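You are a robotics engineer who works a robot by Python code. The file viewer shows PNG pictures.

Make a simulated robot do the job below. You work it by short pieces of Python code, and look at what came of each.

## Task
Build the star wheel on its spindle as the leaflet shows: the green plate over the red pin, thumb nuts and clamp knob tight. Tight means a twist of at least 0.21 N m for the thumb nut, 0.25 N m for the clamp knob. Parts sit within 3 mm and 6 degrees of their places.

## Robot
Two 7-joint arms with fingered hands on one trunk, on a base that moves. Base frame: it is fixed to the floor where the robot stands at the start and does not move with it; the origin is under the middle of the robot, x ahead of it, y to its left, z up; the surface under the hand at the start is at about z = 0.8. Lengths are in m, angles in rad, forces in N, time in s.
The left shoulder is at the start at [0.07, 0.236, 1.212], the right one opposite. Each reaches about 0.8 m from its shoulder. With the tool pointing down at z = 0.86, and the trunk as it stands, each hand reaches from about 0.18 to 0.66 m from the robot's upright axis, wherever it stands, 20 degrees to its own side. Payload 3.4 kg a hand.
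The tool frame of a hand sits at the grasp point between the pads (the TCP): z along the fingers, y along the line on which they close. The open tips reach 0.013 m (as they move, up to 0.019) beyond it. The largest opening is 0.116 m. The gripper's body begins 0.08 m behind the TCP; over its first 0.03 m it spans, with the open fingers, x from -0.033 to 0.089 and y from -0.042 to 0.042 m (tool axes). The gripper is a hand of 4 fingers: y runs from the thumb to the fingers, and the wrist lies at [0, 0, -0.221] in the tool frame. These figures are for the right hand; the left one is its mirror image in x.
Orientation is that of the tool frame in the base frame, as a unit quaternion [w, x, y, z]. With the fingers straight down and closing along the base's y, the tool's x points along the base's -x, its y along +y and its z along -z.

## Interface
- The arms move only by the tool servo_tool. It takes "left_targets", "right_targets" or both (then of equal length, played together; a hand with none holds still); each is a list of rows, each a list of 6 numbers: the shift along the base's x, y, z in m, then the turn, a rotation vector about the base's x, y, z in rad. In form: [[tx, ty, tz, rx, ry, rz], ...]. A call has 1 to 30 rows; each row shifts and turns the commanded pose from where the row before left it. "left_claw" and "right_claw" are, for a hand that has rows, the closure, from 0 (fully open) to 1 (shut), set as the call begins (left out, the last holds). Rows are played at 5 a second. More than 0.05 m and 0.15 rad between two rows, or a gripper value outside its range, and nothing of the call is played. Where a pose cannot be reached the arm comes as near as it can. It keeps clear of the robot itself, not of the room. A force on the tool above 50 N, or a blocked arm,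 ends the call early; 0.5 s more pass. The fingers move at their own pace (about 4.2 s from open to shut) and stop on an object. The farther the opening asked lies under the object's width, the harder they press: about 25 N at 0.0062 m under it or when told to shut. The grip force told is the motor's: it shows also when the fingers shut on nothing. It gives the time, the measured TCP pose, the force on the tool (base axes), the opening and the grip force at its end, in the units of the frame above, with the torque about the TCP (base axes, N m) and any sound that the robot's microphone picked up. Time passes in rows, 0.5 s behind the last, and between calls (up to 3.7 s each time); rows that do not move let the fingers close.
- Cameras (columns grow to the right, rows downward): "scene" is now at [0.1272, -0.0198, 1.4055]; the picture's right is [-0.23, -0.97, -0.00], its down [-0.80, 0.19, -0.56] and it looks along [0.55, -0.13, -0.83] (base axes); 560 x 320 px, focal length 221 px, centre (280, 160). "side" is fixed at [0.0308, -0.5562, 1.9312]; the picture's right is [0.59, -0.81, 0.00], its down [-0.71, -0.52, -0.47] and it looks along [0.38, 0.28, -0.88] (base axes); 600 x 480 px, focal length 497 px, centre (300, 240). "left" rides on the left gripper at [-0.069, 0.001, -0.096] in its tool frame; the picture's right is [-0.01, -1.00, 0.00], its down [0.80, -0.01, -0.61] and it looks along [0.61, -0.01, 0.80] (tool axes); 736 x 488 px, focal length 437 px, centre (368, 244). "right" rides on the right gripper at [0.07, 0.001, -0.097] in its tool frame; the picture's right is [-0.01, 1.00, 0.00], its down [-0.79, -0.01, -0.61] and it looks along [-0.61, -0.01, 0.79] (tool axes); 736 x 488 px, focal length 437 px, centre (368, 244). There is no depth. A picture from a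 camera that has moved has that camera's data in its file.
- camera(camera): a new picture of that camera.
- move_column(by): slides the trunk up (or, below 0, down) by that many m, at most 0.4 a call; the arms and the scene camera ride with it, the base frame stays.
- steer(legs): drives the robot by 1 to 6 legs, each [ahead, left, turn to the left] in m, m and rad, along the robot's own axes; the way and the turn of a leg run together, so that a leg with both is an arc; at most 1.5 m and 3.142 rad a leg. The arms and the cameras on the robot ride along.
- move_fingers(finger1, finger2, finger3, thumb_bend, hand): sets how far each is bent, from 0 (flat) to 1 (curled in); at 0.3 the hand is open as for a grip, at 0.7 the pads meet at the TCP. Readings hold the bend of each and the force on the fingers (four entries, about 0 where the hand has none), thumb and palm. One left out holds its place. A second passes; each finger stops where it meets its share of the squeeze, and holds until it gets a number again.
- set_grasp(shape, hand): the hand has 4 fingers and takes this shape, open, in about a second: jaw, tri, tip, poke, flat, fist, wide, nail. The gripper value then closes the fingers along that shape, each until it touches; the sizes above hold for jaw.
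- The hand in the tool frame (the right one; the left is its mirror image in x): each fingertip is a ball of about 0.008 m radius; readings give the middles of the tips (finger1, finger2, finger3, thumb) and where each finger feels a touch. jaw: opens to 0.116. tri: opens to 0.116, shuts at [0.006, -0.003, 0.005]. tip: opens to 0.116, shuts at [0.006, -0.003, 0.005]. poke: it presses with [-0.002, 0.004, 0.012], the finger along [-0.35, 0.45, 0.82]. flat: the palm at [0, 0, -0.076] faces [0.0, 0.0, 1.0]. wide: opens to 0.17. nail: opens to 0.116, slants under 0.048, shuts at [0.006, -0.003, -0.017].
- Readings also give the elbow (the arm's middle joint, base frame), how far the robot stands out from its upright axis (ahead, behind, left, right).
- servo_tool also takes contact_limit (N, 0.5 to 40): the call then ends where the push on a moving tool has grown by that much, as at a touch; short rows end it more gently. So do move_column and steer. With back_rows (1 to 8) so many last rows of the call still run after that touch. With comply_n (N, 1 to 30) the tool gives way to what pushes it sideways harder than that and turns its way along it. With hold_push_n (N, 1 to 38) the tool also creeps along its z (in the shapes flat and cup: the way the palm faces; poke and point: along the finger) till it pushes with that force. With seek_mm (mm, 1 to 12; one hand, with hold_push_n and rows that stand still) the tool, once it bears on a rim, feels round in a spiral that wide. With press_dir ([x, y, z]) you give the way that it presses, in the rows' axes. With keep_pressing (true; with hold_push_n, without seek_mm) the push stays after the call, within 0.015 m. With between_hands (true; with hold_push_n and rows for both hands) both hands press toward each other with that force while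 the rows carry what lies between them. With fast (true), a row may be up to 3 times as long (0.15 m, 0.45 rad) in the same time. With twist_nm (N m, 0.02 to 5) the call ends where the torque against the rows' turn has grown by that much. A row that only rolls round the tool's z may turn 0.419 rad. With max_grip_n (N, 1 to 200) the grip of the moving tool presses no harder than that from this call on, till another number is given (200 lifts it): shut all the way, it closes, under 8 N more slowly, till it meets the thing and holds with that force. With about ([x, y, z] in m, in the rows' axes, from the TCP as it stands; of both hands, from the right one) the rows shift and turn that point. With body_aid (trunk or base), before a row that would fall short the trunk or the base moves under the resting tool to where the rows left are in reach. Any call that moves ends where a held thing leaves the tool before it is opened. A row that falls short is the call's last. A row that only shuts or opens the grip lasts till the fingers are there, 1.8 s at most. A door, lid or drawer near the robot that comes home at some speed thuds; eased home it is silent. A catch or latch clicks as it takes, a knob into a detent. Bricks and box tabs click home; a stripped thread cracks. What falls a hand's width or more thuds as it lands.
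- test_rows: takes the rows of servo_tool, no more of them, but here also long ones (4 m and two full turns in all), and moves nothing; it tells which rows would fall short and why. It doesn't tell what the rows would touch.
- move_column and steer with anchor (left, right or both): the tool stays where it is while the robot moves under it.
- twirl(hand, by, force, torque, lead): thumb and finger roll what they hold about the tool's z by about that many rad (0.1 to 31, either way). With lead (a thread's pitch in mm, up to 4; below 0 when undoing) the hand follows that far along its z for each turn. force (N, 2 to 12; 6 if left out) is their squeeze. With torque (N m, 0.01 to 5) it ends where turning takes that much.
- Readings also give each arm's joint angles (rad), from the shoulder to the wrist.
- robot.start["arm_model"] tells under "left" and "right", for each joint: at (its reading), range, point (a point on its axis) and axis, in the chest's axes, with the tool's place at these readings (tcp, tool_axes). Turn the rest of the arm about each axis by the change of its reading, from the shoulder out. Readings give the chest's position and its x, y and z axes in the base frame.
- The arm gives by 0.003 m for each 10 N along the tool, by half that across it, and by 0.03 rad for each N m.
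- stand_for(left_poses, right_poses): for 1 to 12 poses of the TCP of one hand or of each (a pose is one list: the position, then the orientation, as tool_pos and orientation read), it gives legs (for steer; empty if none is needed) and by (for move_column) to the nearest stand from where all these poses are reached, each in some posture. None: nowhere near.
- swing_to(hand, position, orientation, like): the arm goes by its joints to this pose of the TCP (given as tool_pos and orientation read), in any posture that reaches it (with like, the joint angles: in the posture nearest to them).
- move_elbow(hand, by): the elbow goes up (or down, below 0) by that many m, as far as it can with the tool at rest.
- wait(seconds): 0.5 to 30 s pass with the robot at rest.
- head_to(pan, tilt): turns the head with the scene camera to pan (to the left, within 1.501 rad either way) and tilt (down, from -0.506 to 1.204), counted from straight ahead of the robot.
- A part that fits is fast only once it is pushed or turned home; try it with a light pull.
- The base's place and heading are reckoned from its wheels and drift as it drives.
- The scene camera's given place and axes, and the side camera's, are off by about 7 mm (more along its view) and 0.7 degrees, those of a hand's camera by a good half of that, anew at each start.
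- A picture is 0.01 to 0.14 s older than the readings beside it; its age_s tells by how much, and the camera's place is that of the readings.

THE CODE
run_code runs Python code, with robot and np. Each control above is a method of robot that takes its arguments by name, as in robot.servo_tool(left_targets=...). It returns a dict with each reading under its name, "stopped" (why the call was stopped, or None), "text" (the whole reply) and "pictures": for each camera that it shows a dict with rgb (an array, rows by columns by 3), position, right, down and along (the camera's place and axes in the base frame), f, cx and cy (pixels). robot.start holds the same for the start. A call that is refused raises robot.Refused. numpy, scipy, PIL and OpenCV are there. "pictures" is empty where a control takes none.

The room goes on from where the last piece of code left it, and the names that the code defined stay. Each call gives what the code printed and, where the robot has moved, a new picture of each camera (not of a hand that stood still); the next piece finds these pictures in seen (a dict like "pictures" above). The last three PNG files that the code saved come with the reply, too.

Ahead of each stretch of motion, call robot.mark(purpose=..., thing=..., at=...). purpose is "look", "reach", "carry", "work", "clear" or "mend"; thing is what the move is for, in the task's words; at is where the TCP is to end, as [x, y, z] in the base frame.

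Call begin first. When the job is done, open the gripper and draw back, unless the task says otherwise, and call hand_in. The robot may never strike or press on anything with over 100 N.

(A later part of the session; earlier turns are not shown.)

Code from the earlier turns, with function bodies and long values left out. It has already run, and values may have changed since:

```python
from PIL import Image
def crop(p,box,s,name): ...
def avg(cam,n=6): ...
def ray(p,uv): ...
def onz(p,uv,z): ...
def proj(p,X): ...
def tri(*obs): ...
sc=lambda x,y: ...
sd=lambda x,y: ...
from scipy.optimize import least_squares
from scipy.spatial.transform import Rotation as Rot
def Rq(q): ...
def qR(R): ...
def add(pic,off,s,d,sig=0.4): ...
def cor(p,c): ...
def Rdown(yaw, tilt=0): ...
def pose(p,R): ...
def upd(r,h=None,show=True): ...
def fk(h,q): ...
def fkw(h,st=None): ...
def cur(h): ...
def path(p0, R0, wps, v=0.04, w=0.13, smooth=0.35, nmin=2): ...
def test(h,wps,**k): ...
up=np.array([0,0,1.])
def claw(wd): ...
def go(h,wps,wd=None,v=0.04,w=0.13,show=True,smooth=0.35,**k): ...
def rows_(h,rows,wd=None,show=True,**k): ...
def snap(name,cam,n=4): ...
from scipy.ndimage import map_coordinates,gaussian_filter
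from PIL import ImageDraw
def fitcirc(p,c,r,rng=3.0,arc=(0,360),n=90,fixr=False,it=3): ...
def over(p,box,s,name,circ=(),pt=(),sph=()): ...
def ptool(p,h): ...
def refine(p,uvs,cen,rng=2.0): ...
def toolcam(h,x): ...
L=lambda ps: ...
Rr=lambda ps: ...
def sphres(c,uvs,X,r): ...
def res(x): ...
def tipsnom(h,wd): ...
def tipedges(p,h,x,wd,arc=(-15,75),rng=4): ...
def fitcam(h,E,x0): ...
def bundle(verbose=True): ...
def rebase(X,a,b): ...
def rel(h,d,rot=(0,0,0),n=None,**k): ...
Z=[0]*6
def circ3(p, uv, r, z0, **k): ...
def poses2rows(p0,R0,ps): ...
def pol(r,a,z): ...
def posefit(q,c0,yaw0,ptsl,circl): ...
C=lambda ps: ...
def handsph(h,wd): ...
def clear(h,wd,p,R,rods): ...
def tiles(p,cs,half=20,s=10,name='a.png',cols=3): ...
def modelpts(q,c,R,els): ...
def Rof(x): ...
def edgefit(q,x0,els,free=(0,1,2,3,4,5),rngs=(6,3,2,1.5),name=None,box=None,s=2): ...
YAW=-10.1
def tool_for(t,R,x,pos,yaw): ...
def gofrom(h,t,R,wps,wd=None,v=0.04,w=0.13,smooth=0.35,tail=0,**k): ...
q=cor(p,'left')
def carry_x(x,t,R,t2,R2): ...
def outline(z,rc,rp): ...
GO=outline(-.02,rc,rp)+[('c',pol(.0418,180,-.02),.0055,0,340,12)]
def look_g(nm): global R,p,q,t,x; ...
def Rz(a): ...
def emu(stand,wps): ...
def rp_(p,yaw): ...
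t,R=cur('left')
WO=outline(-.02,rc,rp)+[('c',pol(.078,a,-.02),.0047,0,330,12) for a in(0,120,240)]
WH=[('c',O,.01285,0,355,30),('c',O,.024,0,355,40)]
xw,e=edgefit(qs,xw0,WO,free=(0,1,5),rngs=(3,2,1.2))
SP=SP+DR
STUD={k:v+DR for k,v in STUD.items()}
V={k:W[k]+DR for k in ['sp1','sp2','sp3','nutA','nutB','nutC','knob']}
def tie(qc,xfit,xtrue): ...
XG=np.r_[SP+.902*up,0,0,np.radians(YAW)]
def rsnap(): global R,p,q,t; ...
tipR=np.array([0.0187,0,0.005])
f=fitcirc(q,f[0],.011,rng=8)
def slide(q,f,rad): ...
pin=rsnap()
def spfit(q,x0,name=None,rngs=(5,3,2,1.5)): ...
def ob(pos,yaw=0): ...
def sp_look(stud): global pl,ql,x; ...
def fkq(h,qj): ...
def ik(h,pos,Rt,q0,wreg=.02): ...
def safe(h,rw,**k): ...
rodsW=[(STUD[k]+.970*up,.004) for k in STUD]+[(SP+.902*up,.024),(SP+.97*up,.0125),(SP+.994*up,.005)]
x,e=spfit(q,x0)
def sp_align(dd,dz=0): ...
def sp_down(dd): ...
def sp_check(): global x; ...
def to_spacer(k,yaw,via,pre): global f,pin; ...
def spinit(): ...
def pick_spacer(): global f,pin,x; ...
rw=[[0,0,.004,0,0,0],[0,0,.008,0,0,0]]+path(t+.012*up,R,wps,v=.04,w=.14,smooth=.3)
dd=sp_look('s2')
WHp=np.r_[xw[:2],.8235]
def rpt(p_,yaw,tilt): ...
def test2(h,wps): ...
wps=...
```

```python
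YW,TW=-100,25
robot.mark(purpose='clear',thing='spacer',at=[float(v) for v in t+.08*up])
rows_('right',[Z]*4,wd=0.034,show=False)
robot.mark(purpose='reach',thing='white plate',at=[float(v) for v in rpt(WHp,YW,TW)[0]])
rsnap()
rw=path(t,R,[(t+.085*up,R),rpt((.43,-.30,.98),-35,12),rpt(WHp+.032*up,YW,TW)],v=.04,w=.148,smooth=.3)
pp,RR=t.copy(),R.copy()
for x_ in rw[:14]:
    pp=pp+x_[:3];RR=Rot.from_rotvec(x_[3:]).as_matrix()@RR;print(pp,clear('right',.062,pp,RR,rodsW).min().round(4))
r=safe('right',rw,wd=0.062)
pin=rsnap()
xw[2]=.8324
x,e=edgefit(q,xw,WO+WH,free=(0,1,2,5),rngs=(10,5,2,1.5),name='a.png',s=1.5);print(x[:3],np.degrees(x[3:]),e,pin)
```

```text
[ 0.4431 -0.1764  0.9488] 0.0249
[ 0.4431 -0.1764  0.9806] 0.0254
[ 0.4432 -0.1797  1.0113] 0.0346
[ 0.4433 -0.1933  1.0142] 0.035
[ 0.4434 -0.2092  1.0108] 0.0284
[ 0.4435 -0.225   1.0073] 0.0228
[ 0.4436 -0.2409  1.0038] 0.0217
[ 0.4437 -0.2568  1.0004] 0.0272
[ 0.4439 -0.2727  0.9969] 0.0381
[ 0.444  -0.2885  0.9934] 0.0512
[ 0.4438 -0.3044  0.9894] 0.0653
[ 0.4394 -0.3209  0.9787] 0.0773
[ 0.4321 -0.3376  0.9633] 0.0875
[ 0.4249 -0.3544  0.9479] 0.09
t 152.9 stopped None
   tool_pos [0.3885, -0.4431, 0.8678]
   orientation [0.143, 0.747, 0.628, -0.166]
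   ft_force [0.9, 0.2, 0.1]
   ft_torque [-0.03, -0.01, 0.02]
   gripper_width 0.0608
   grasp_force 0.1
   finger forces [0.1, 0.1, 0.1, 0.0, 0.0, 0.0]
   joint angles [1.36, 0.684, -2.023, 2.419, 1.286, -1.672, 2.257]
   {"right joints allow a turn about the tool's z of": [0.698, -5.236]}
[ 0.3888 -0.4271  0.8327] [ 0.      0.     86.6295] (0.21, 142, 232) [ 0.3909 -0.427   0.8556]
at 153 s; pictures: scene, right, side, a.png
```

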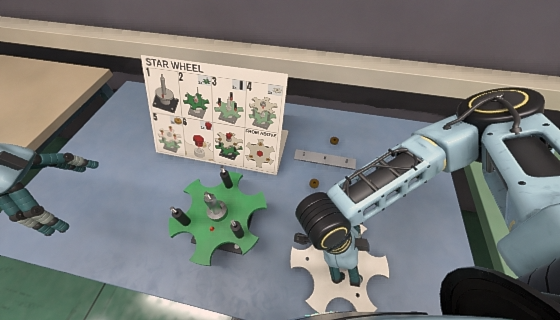

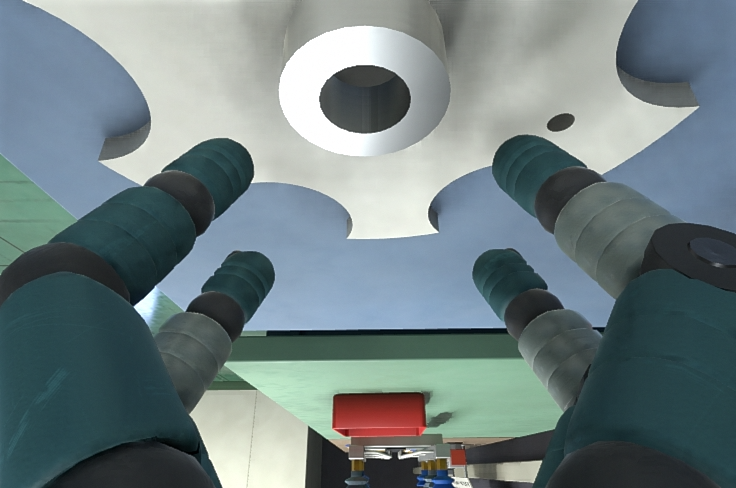

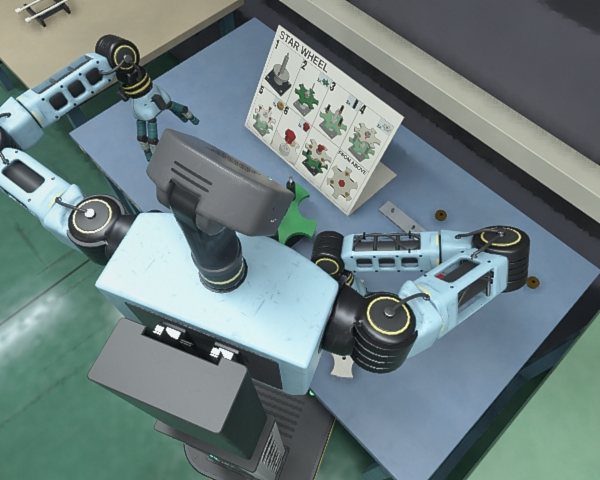

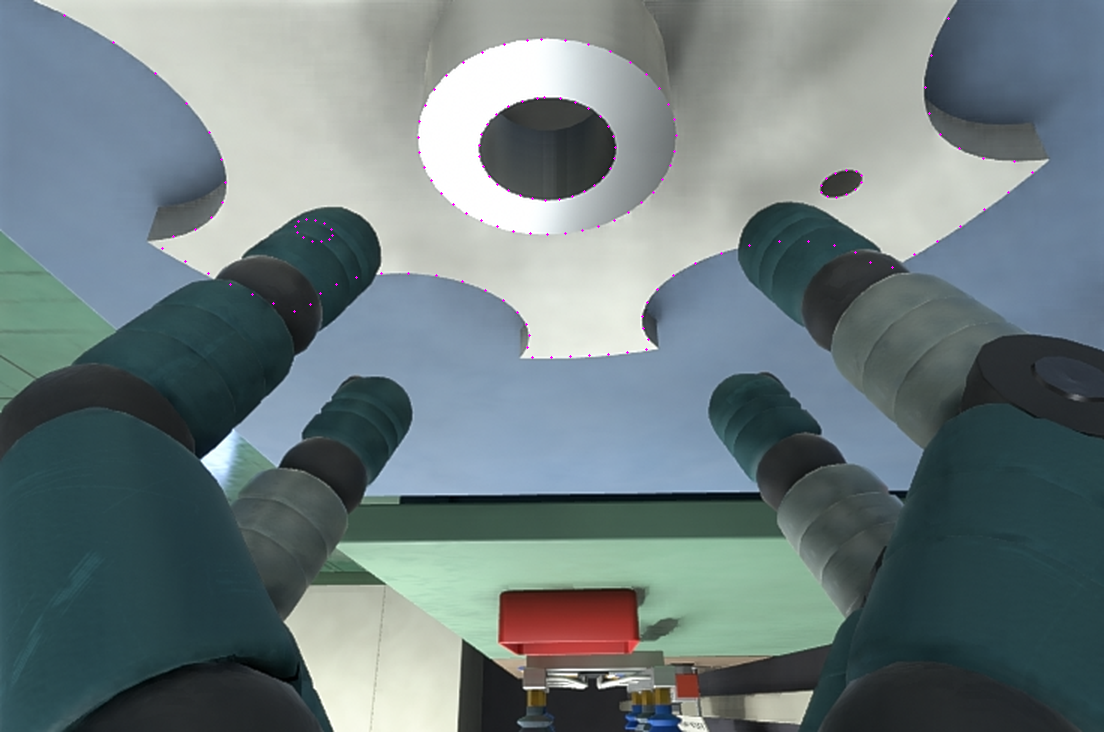

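```python
d=x[:3]-.009*up-pin
safe('right',[np.r_[d[:2]*.6,d[2]*.3,0,0,0],np.r_[d[:2]*.4,d[2]*.4,0,0,0],np.r_[0,0,d[2]*.22,0,0,0],np.r_[0,0,d[2]*.08,0,0,0]],show=False)
pin=rsnap();x,e=edgefit(q,x,WO+WH,free=(0,1,2,5),rngs=(10,5,2,1.5));d=x[:3]-.009*up-pin;print(d,e)
assert np.linalg.norm(d)<.004
r=rows_('right',[np.r_[d*.7,0,0,0]]+[Z]*8,wd=0.0,max_grip_n=200);print(r['right_fingertips'])
pin=rsnap();x,e=edgefit(q,x,WO+WH,rngs=(8,4,2,1.5),name='a.png',s=1.5);print(x[:3],np.degrees(x[3:]),e,R.T@(x[:3]-t))
```

```text
[ 0.0009  0.0004 -0.0012] (0.23, 138, 232)
t 156.5 stopped None
   tool_pos [0.3863, -0.4424, 0.8351]
   orientation [0.143, 0.747, 0.628, -0.166]
   ft_force [0.3, -0.4, -0.1]
   ft_torque [0.01, -0.01, -0.01]
   gripper_width 0.0291
   grasp_force 4.9
   finger forces [0.0, 0.0, 0.0, 0.0, 0.2, 0.0]
   joint angles [1.316, 0.649, -2.089, 2.347, 1.208, -1.613, 2.251]
   {'left_mean force': [0.06, -0.12, 0.04], 'right_mean force': [-0.22, -0.19, 0.09], "right joints allow a turn about the tool's z of": [0.873, -5.236]}
[[0.0186, 0.0306, 0.0035], [-0.0187, 0.0085, 0.0047], [-0.0186, -0.0082, 0.005], [0.0183, -0.0296, 0.0047]]
[ 0.3883 -0.4267  0.8319] [-0.1233  0.0771 86.743 ] (0.23, 124, 232) [ 0.0149  0.0002 -0.0033]
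at 156 s; pictures: scene, right, side, a.png
```

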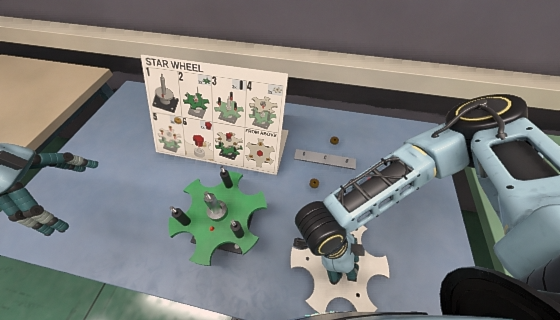

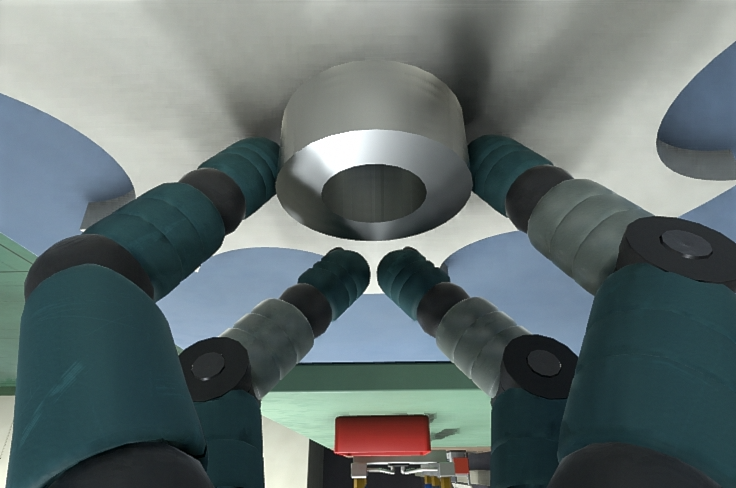

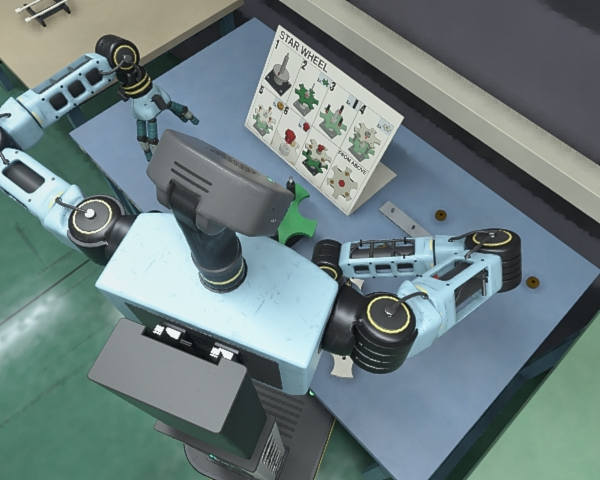

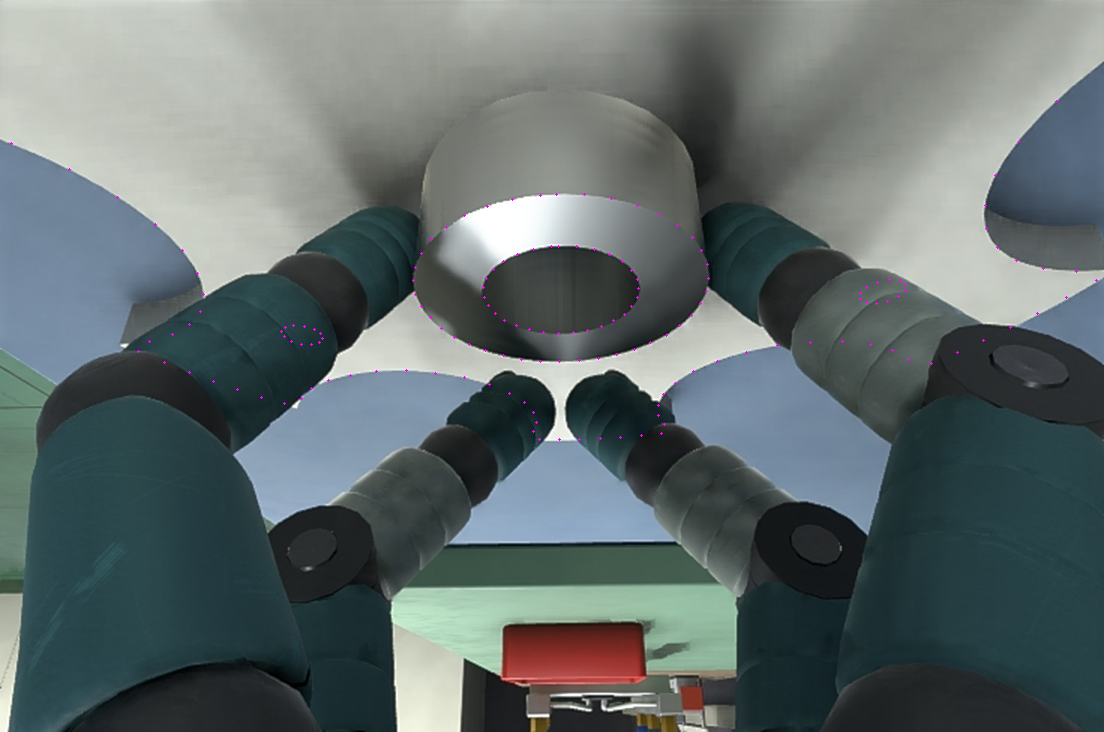

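```python
r=rows_('right',[Z]*3);print(r['right_fingertips'])
```

```text
t 157.2 stopped None
   tool_pos [0.3861, -0.4426, 0.8347]
   orientation [0.145, 0.746, 0.629, -0.165]
   ft_force [-1.4, -0.5, 0.6]
   ft_torque [-0.04, -0.04, 0.07]
   gripper_width 0.0268
   grasp_force 25.6
   finger forces [22.3, 0.0, 0.0, 0.1, 23.4, 0.0]
   joint angles [1.314, 0.648, -2.091, 2.347, 1.206, -1.614, 2.253]
   {'left_mean force': [-0.16, -0.11, 0.1], 'right_mean force': [-0.4, 0.14, -0.17], 'right_touch': [[0.0187, 0.0232, 0.0039], None, None, [0.0184, -0.0221, 0.0041]], "right joints allow a turn about the tool's z of": [0.873, -5.236]}
[[0.0196, 0.0267, 0.004], [-0.0192, 0.0052, 0.0034], [-0.0192, -0.0049, 0.0029], [0.0177, -0.0268, 0.0045]]
at 157 s; pictures: scene, side
```

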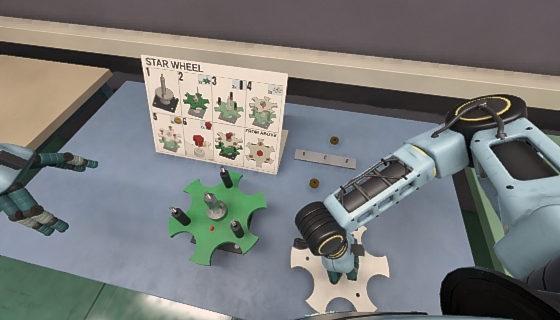

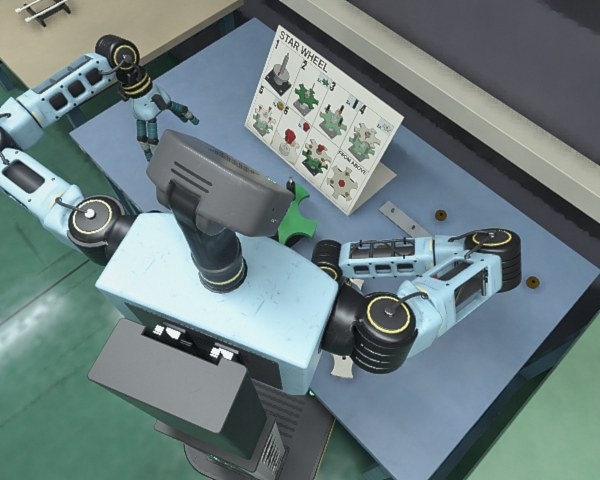

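```python
robot.mark(purpose='carry',thing='white plate',at=[float(v) for v in rpt(SP+.963*up,YW+23,TW)[0]])
def w_look(name=None,rngs=(6,3,2,1.5)):
    global x
    t0,R0=t,R;rsnap();x,e=edgefit(q,carry_x(x,t0,R0,t,R),WO+WH,rngs=rngs,name=name,s=1.5);print('white',x[:3],np.degrees(x[3:]),e,R.T@(x[:3]-t));return R.T@(x[:3]-t)
h0=w_look()
r=safe('right',[[0,0,.004,0,0,0],[.001,0,.008,0,0,0],[.004,.001,.012,0,0,0]])
h1=w_look()
assert np.linalg.norm(h1-h0)<.002 and np.abs(x[3:5]).max()<.05
wps=[ob((.495,-.375,1.040),95),ob(SP+1.039*up,YAW+120)]
r=safe('right',path(t,R,wps,v=.032,smooth=.35))
h1=w_look('a.png')
```

```text
white [ 0.3884 -0.4266  0.832 ] [-0.0803  0.0933 86.7009] (0.21, 122, 232) [ 0.0149  0.0004 -0.0038]
t 158.5 stopped None
   tool_pos [0.3912, -0.4424, 0.8594]
   orientation [0.143, 0.746, 0.628, -0.167]
   ft_force [0.5, 0.6, -5.2]
   ft_torque [-0.03, 0.0, -0.03]
   gripper_width 0.0268
   grasp_force 24.6
   finger forces [22.9, 0.0, 0.0, 0.0, 23.0, 0.1]
   joint angles [1.36, 0.674, -2.04, 2.395, 1.278, -1.655, 2.248]
   {'right_touch': [[0.0191, 0.0235, 0.004], None, None, [0.0183, -0.0225, 0.0036]], "right joints allow a turn about the tool's z of": [0.873, -5.236]}
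white [ 0.3943 -0.4249  0.8583] [-0.2854  0.6525 86.6095] (0.24, 121, 232) [ 0.0151  0.0006 -0.0036]
t 162.4 stopped None
   tool_pos [0.4856, -0.1415, 1.0399]
   orientation [0.171, 0.606, 0.765, -0.132]
   ft_force [-0.1, 0.0, -4.7]
   ft_torque [-0.06, -0.03, 0.0]
   gripper_width 0.0268
   grasp_force 25.0
   finger forces [23.1, 0.0, 0.0, 0.1, 22.9, 0.0]
   joint angles [1.906, -0.312, -1.805, 1.234, 1.95, -1.805, 1.496]
   {'right_touch': [[0.0194, 0.0232, 0.0047], None, None, [0.0185, -0.0214, 0.0036]], "right joints allow a turn about the tool's z of": [1.571, -4.538]}
white [ 0.4822 -0.1249  1.0381] [  0.0291   0.5652 109.6846] (0.32, 125, 232) [ 0.0151  0.0007 -0.0036]
at 162 s; pictures: scene, right, side, a.png
```

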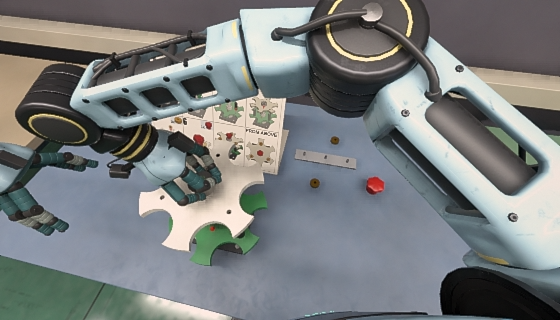

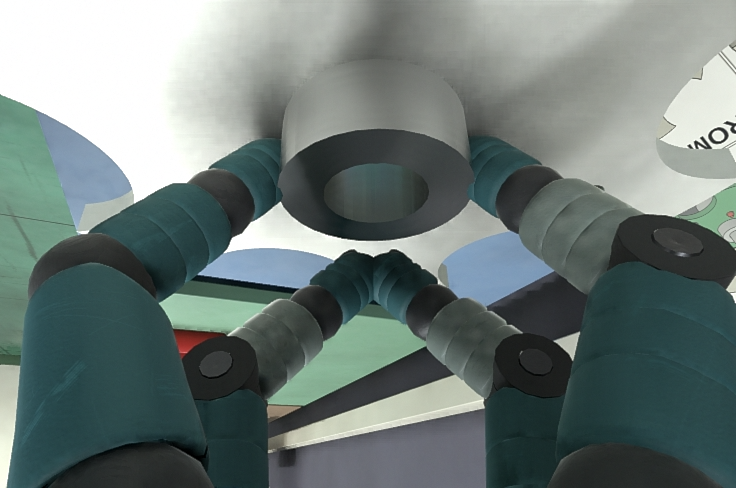

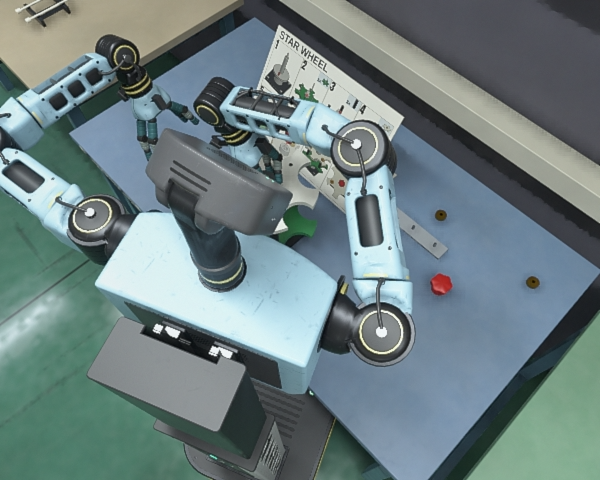

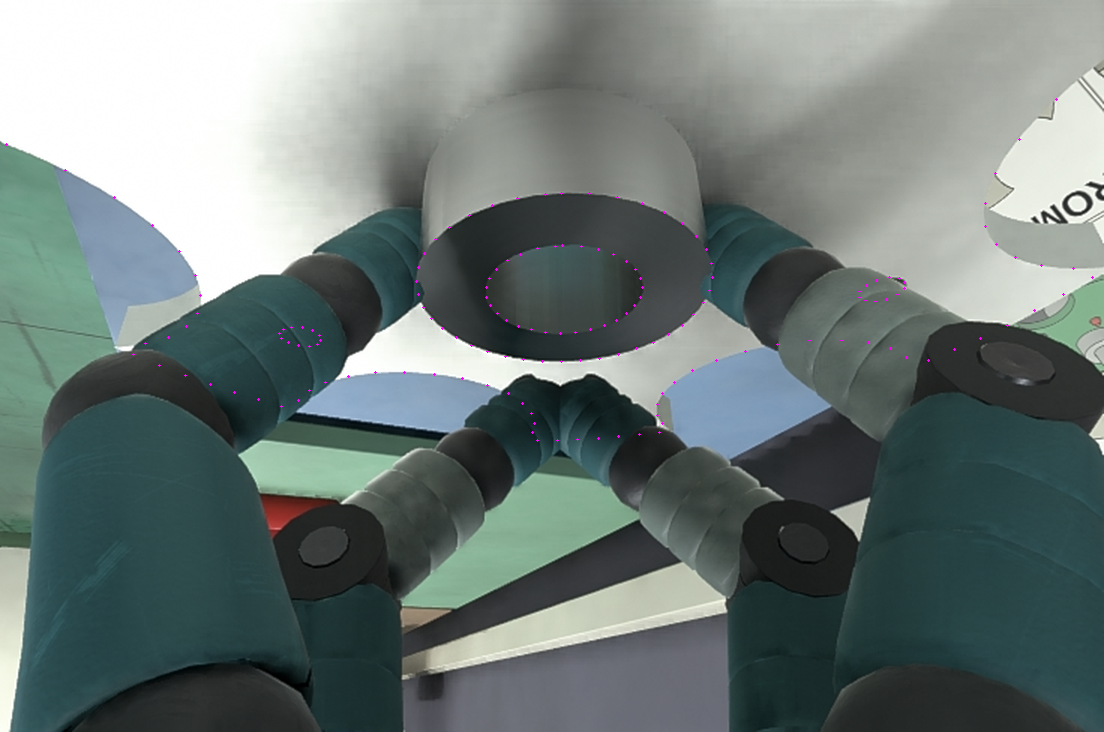

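```python
def findedges(q,img,x,els,rng):
    Hh,Ww=img.shape[:2]
    X,Tn=modelpts(q,x[:3],Rof(x),els);uv=proj(q,X);tt=proj(q,X+1e-4*Tn)-uv;tt/=np.linalg.norm(tt,axis=1)[:,None];nn=tt[:,::-1]*[1,-1]
    ts=np.arange(-rng,rng+.01,.1);qq=uv[:,None]+nn[:,None]*ts[None,:,None]
    v=np.stack([map_coordinates(img[...,ch],[qq[...,1]-.5,qq[...,0]-.5],order=3,mode='nearest') for ch in range(3)],-1)
    g=np.linalg.norm(np.gradient(v,axis=1),axis=2);j=g.argmax(1);e=qq[np.arange(len(uv)),j]
    return e,nn,(j>0)&(j<len(ts)-1)&(uv[:,0]>2)&(uv[:,0]<Ww-2)&(uv[:,1]>2)&(uv[:,1]<Hh-2)&(g.max(1)>.012)
def multifit(cams,x0,free=(0,1,2,3,4,5),rngs=(3,2,1.5,1.2)):
    x=np.array(x0,float);free=list(free);imgs=[gaussian_filter(np.sqrt(c['rgb'].astype(float)+8),(0.7,0.7,0)) for c,_ in cams]
    for rng in rngs:
        E=[findedges(c,im,x,els,rng) for (c,els),im in zip(cams,imgs)]
        def res(y):
            z=x.copy();z[free]=y
            return np.concatenate([((proj(c,modelpts(c,z[:3],Rof(z),els)[0])-e)*nn).sum(1)[ok] for (c,els),(e,nn,ok) in zip(cams,E)])
        so=least_squares(res,x[free],loss='cauchy',f_scale=max(.3,rng/4),x_scale=np.array([.001]*3+[.01]*3)[free]);x[free]=so.x
    return x,(round(float(np.median(np.abs(so.fun))),2),len(so.fun))
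def draw(q,x,els,box,s,name):
    im=Image.fromarray(q['rgb']).crop(box);im=im.resize((int(im.width*s),int(im.height*s)),Image.LANCZOS);dd=ImageDraw.Draw(im)
    for u in (proj(q,modelpts(q,x[:3],Rof(x),els)[0])-box[:2])*s: dd.ellipse([u[0]-1,u[1]-1,u[0]+1,u[1]+1],fill=(255,0,255))
    im.save(name)
def tied():
    ql=cor(avg('left',4),'left');a,e=edgefit(ql,XG,GO,free=(0,1,2,5),rngs=(5,2,1.5));print('left green',a[:3]-XG[:3],np.degrees(a[5]),e)
    qs=cor(avg('scene',4),'scene');b,e=edgefit(qs,XG,GO,free=(0,1),rngs=(1.5,1.2));print('scene green',b[:3]-XG[:3],np.degrees(b[5]),e)
    return tie(ql,a,XG),qs
ql,qs=tied()
xm,e=multifit([(ql,WO+WH),(qs,WO)],x);print('both',xm[:3]-SP,np.degrees(xm[3:]),e)
for c,nm in[(ql,'left'),(qs,'scene')]:
    x1,e=multifit([(c,WO)],xm,free=(0,1,5));print(nm,x1[:3]-SP,np.degrees(x1[3:]),e)
draw(ql,xm,WO+WH,(190,150,540,488),3,'a.png');draw(qs,xm,WO,(125,150,280,275),7,'b.png')
```

```text
left green [ 0.0013 -0.0017  0.0023] -10.064135361086764 (0.2, 122, 138)
scene green [ 0.     -0.0012  0.    ] -10.1 (0.21, 91, 138)
both [ 0.0014 -0.0011  1.0369] [ -0.0425   0.4507 109.6426] (0.3, 348)
left [ 0.0015 -0.0008  1.0369] [ -0.0425   0.4507 109.6429] (0.22, 145)
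scene [ 0.0011 -0.0015  1.0369] [ -0.0425   0.4507 109.6412] (0.41, 137)
at 162 s; pictures: a.png, b.png
```

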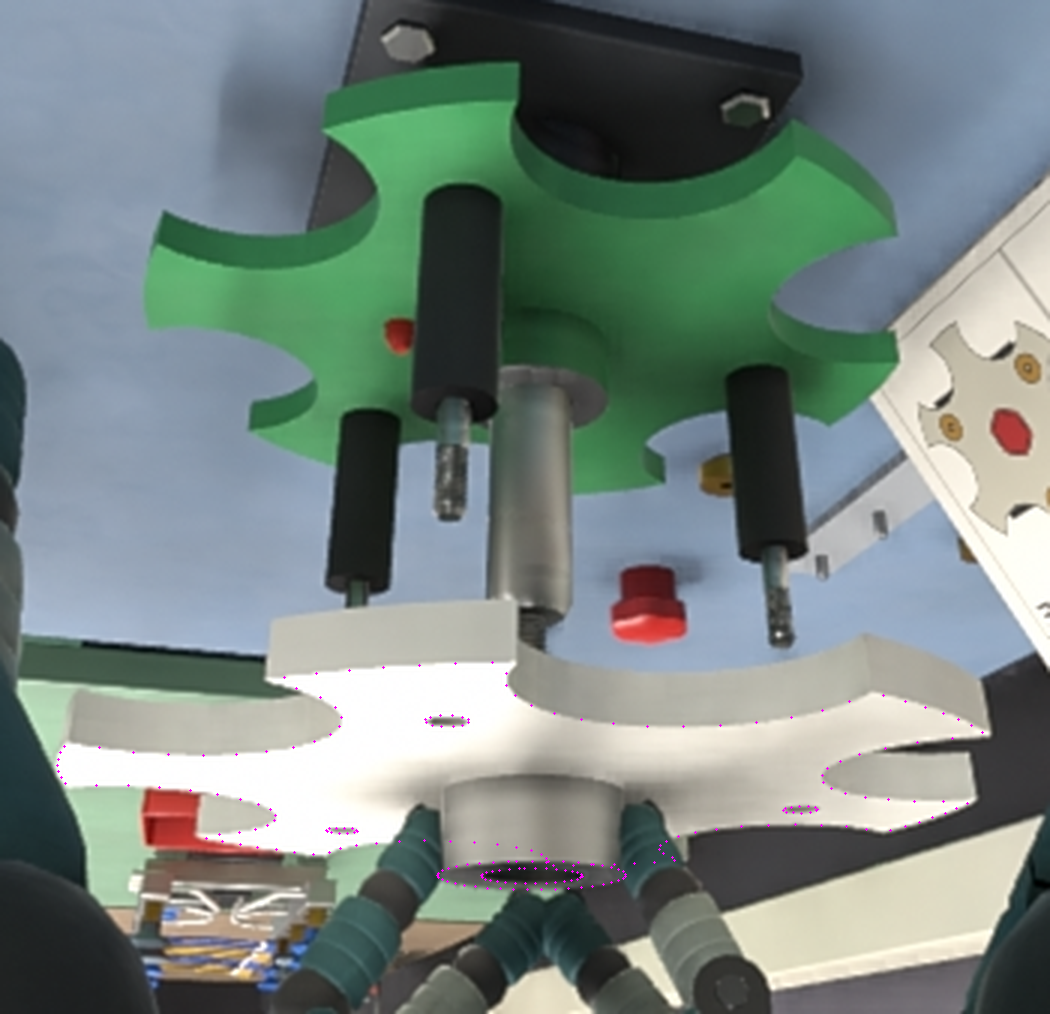

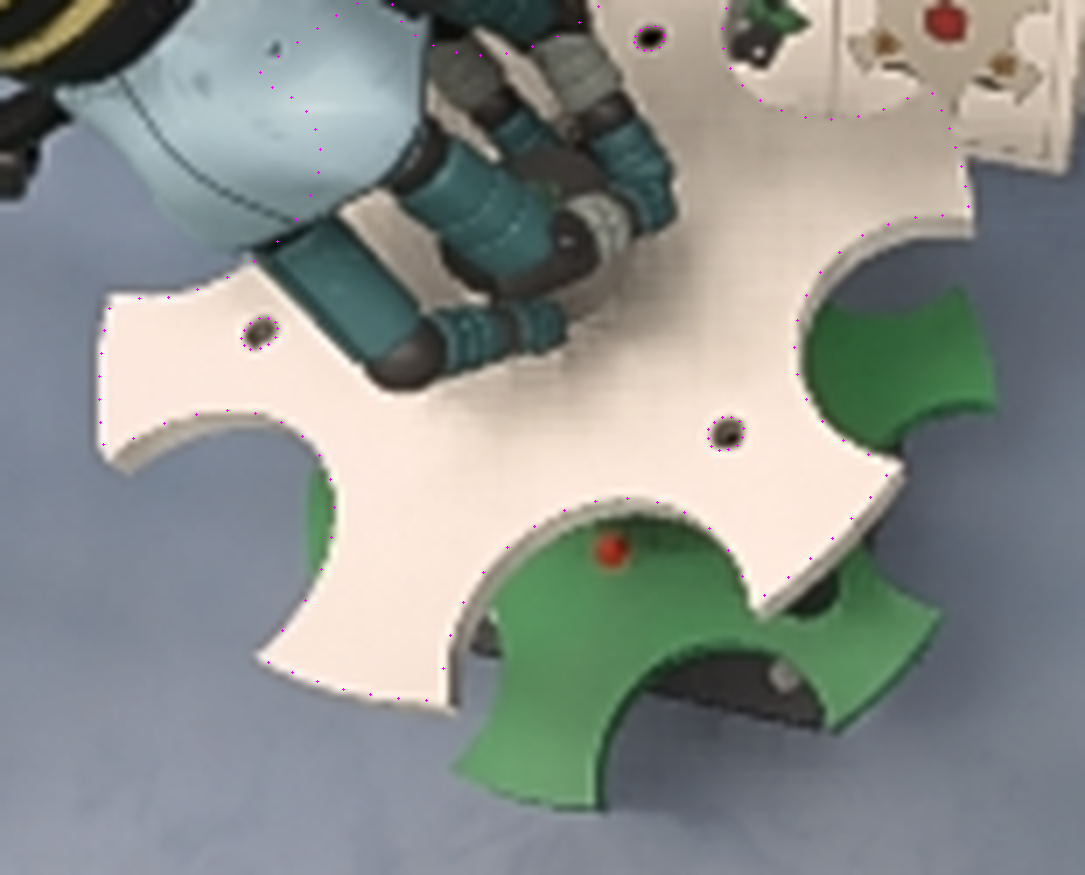

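```python
def w_row(xm,dz):
    rv=Rot.from_matrix(Rot.from_euler('z',YAW+120,degrees=True).as_matrix()@Rof(xm).T).as_rotvec()
    return np.r_[np.r_[(SP-xm[:3])[:2],dz]-np.cross(rv,x[:3]-t),rv]
xm[1]+=.0005
a=w_row(xm,-.012)
r=safe('right',[a,[0,0,-.012,0,0,0],[0,0,-.006,0,0,0]],contact_limit=6)
def w_meas():
    global ql,qs
    w_look()
    ql=cor(avg('left',4),'left');a,e=edgefit(ql,XG,GO,free=(0,1,2,5),rngs=(5,2,1.5));print('left green',a[:3]-XG[:3],np.degrees(a[5]),e);ql=tie(ql,a,XG)
    qs=cor(avg('scene',4),'scene');b,e=edgefit(qs,XG,GO,free=(0,1),rngs=(1.5,1.2));print('scene green',b[:3]-XG[:3],e);qs=tie(qs,b,XG)
    xm,e=multifit([(ql,WO+WH),(qs,WO)],x);print('both',xm[:3]-SP,np.degrees(xm[3:]),e)
    for c,nm in[(ql,'left'),(qs,'scene')]:
        x1,e=multifit([(c,WO)],xm,free=(0,1,5));print(nm,x1[:3]-SP,np.degrees(x1[5]),e)
    draw(ql,xm,WO+WH,(190,150,540,470),3,'a.png');return xm
xm=w_meas()
```

```text
t 164.2 stopped None
   tool_pos [0.4829, -0.1395, 1.0095]
   orientation [0.174, 0.603, 0.768, -0.128]
   ft_force [-0.4, 0.2, -4.9]
   ft_torque [-0.08, -0.02, 0.02]
   gripper_width 0.0268
   grasp_force 24.6
   finger forces [22.9, 0.1, 0.0, 0.1, 22.9, 0.1]
   joint angles [1.854, -0.321, -1.847, 1.251, 1.906, -1.756, 1.511]
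   {'right_touch': [[0.0189, 0.0234, 0.0038], None, None, [0.0196, -0.0219, 0.0034]], "right joints allow a turn about the tool's z of": [1.396, -4.538]}
white [ 0.4819 -0.1245  1.0068] [  0.097    0.1223 110.162 ] (0.28, 125, 232) [ 0.015   0.0007 -0.0036]
left green [ 0.0013 -0.0014  0.0022] -10.039577211725026 (0.21, 123, 138)
scene green [-0.0001 -0.0009  0.    ] (0.28, 89, 138)
both [ 0.0011 -0.0001  1.0072] [  0.273    0.0483 110.1236] (0.29, 350)
left [0.0011 0.0001 1.0072] 110.03358103020375 (0.2, 149)
scene [ 0.0009 -0.0004  1.0072] 110.23676731180245 (0.34, 136)
at 164 s; pictures: scene, right, side, a.png
```

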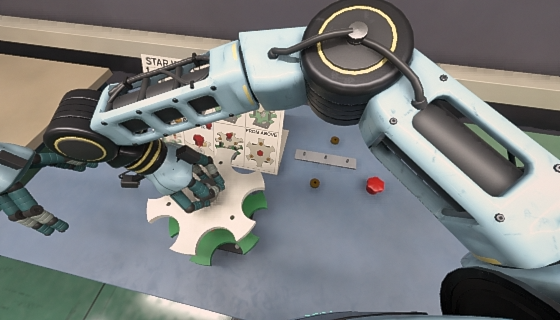

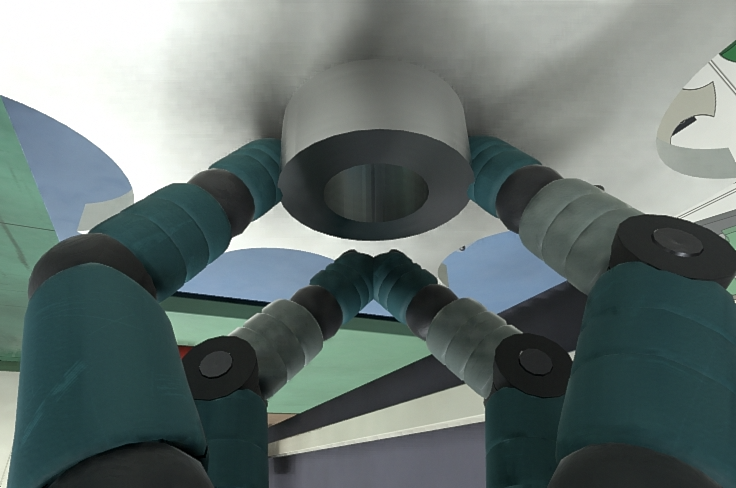

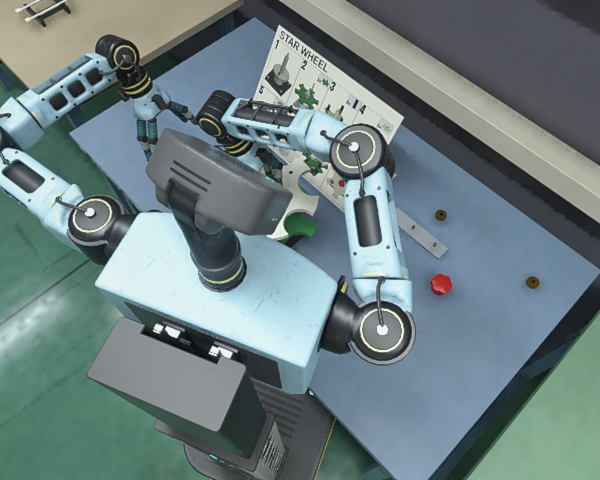

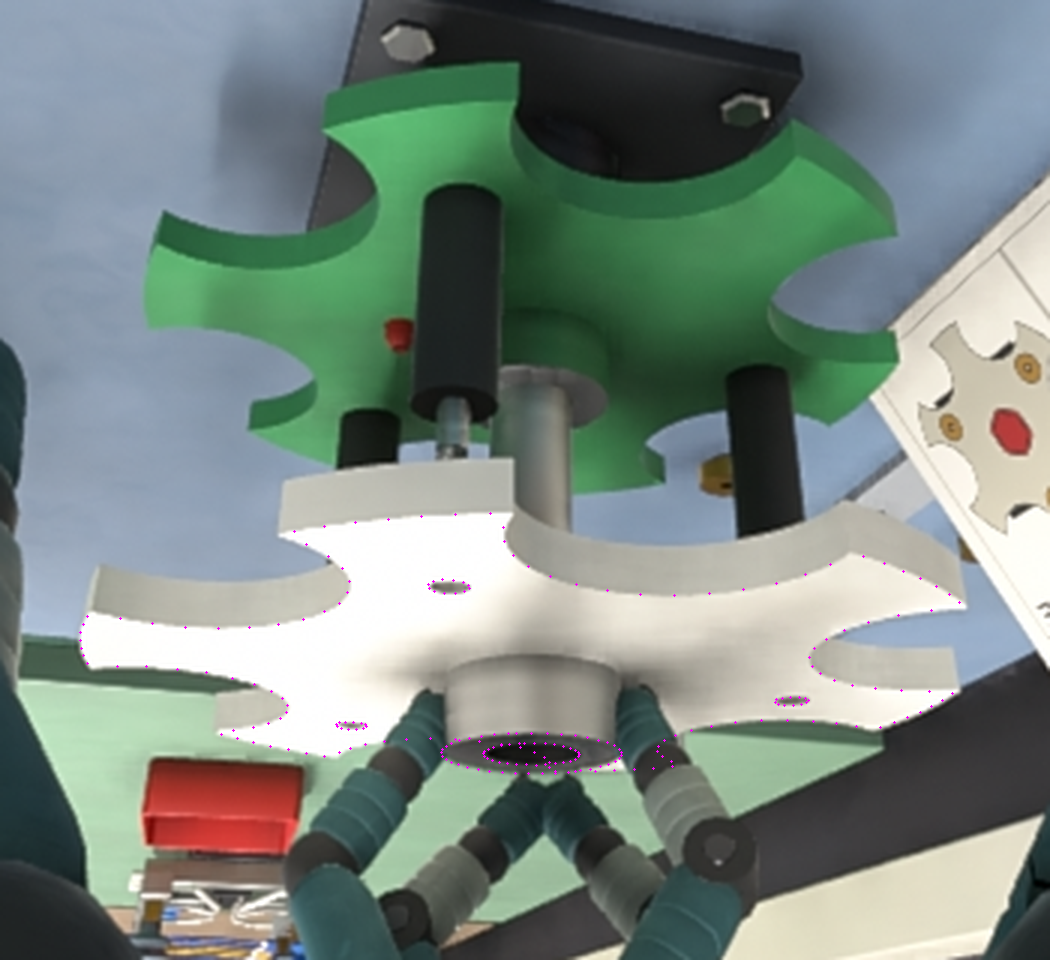

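```python
r=safe('right',[[-.0008,.0001,-.002,-.002,0,-.002]]+[[0,0,-.003,0,0,0]]*4+[[0,0,-.004,0,0,0]]*4+[[0,0,-.002,0,0,0]]*4,contact_limit=9)
xm=w_meas()
```

```text
t 167.4 stopped stopped in row 13 (right hand): the force on the tool changed by as much as was asked; the commanded pose now lies on the row's line, as far along as the tool got
   tool_pos [0.483, -0.1399, 0.9757]
   orientation [0.174, 0.604, 0.767, -0.128]
   ft_force [0.2, -1.1, -2.9]
   ft_torque [-0.05, -0.01, -0.03]
   gripper_width 0.0268
   grasp_force 25.3
   finger forces [24.0, 0.0, 0.0, 0.0, 23.8, 0.0]
   joint angles [1.784, -0.34, -1.89, 1.237, 1.862, -1.709, 1.524]
   {'right_touch': [[0.019, 0.0231, 0.004], None, None, [0.0188, -0.0224, 0.0041]], "right joints allow a turn about the tool's z of": [1.396, -4.538], 'stopped in row 13 (right hand)': "the force on the tool changed by as much as was asked; the commanded pose now lies on the row's line, as far along as the tool got"}
white [ 0.4781 -0.1237  0.9737] [ -0.0561   0.1101 110.0524] (0.29, 114, 232) [ 0.0148  0.0007 -0.0037]
left green [ 0.0011 -0.0016  0.0023] -10.072057615616362 (0.21, 93, 138)
scene green [-0.0006 -0.001   0.    ] (0.39, 66, 138)
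both [0.0001 0.0009 0.9742] [ -0.0633  -0.0356 110.0557] (0.31, 333)
left [0.0001 0.001  0.9742] 109.98811362047054 (0.21, 139)
scene [0.0006 0.0006 0.9742] 110.1162311981137 (0.3, 131)
at 167 s; pictures: scene, right, side, a.png
```

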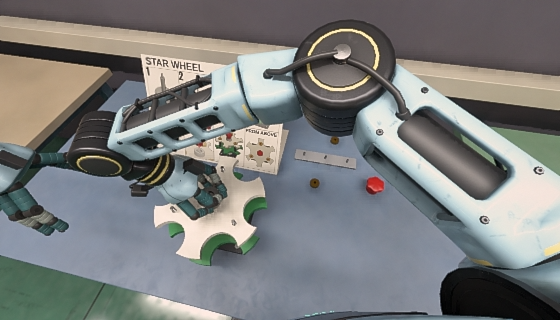

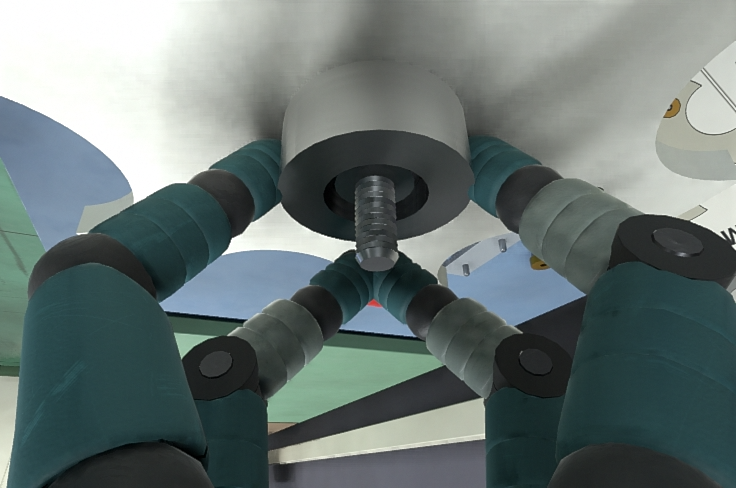

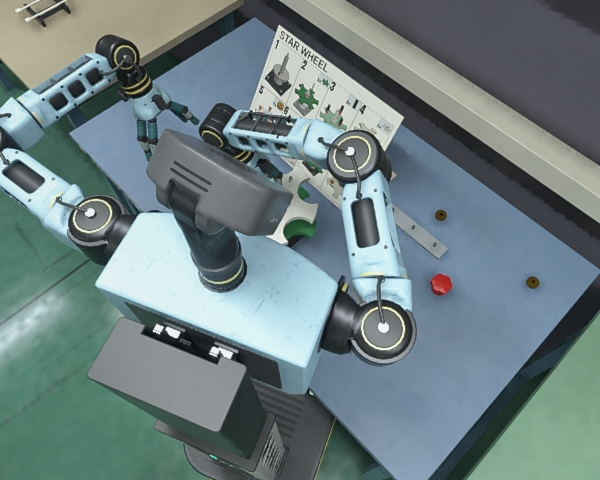

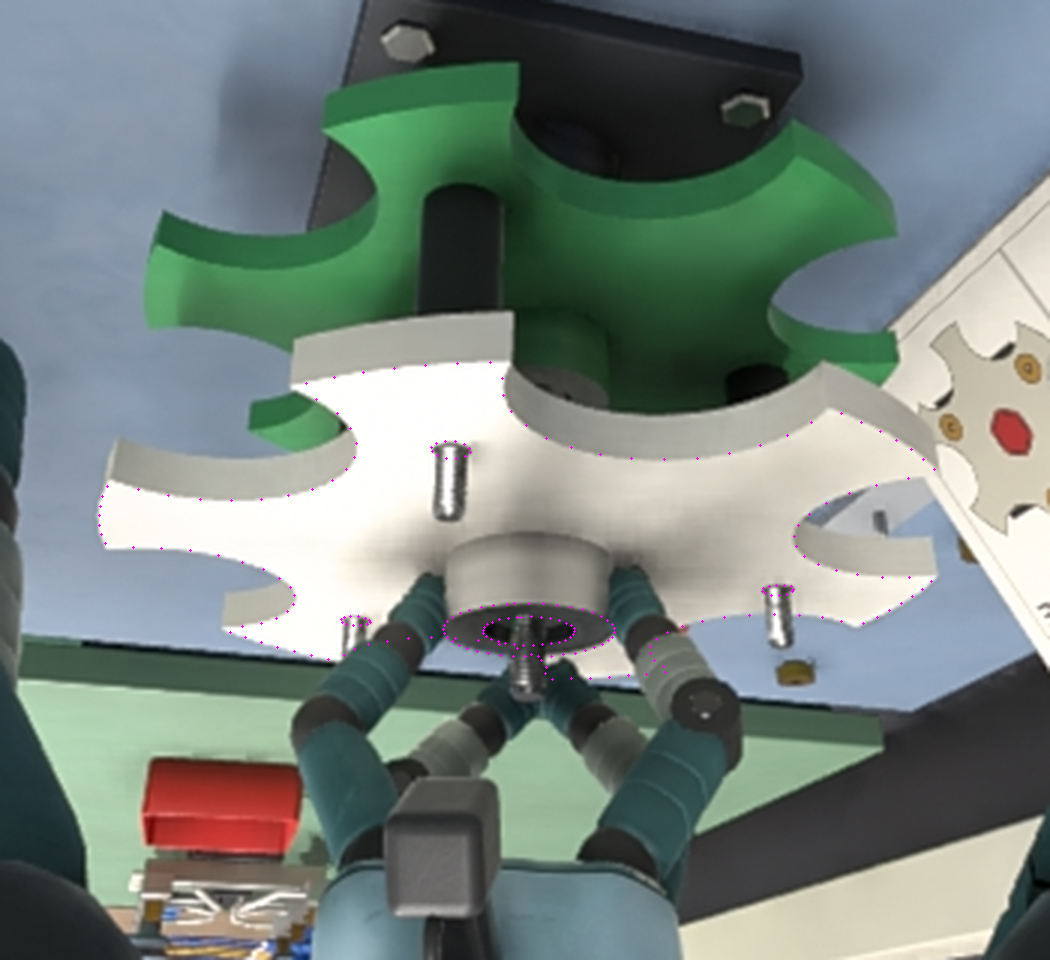

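```python
robot.mark(purpose='clear',thing='white plate',at=[float(v) for v in t+.06*up])
rows_('right',[Z]*4,wd=0.058,show=False)
rsnap()
rw=path(t,R,[(t+.06*up,R),rpt((.545,-.25,1.0),-35,12)],v=.04,w=.148,smooth=.3)
safe('right',rw,show=False)
robot.mark(purpose='reach',thing='thumb nut',at=[float(v) for v in rp_(V['nutA']-.0035*up,25)[0]])
upd(robot.set_grasp(shape='tip',hand='right'))
rsnap()
rw=path(t,R,[rp_(V['nutA']+[-.015,.012,.09],12),rp_(V['nutA']+.022*up,25)],v=.03,w=.11,smooth=.35)
r=safe('right',rw,wd=0.040);print(r['right_fingertips'],r['right_shape'])
pin=rsnap();f=fitcirc(q,V['nutA'],.0041,rng=8);print(f,pin)
crop(avg('left',3),(190,150,540,470),3,'a.png')
```

```text
t 176.7 stopped None
   tool_pos [0.6276, -0.3716, 0.8422]
   orientation [0.002, -0.214, 0.977, -0.001]
   ft_force [-0.7, -0.4, -0.3]
   ft_torque [-0.02, 0.0, -0.01]
   gripper_width 0.0391
   grasp_force 0.0
   finger forces [0.1, 0.1, 0.0, 0.0, 0.1, 0.1]
   joint angles [1.566, 0.75, -2.03, 1.785, 1.456, -1.119, -0.679]
   {"right joints allow a turn about the tool's z of": [3.665, -2.269]}
[[0.0193, 0.0279, 0.0042], [-0.0188, 0.0287, 0.0047], [-0.0186, -0.0283, 0.0057], [0.0179, -0.0271, 0.0048]] tip
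(array([ 0.6084, -0.3782,  0.8155]), 0.00425, 3e-05) [ 0.611  -0.3786  0.8379]
at 177 s; pictures: scene, right, side, a.png
```

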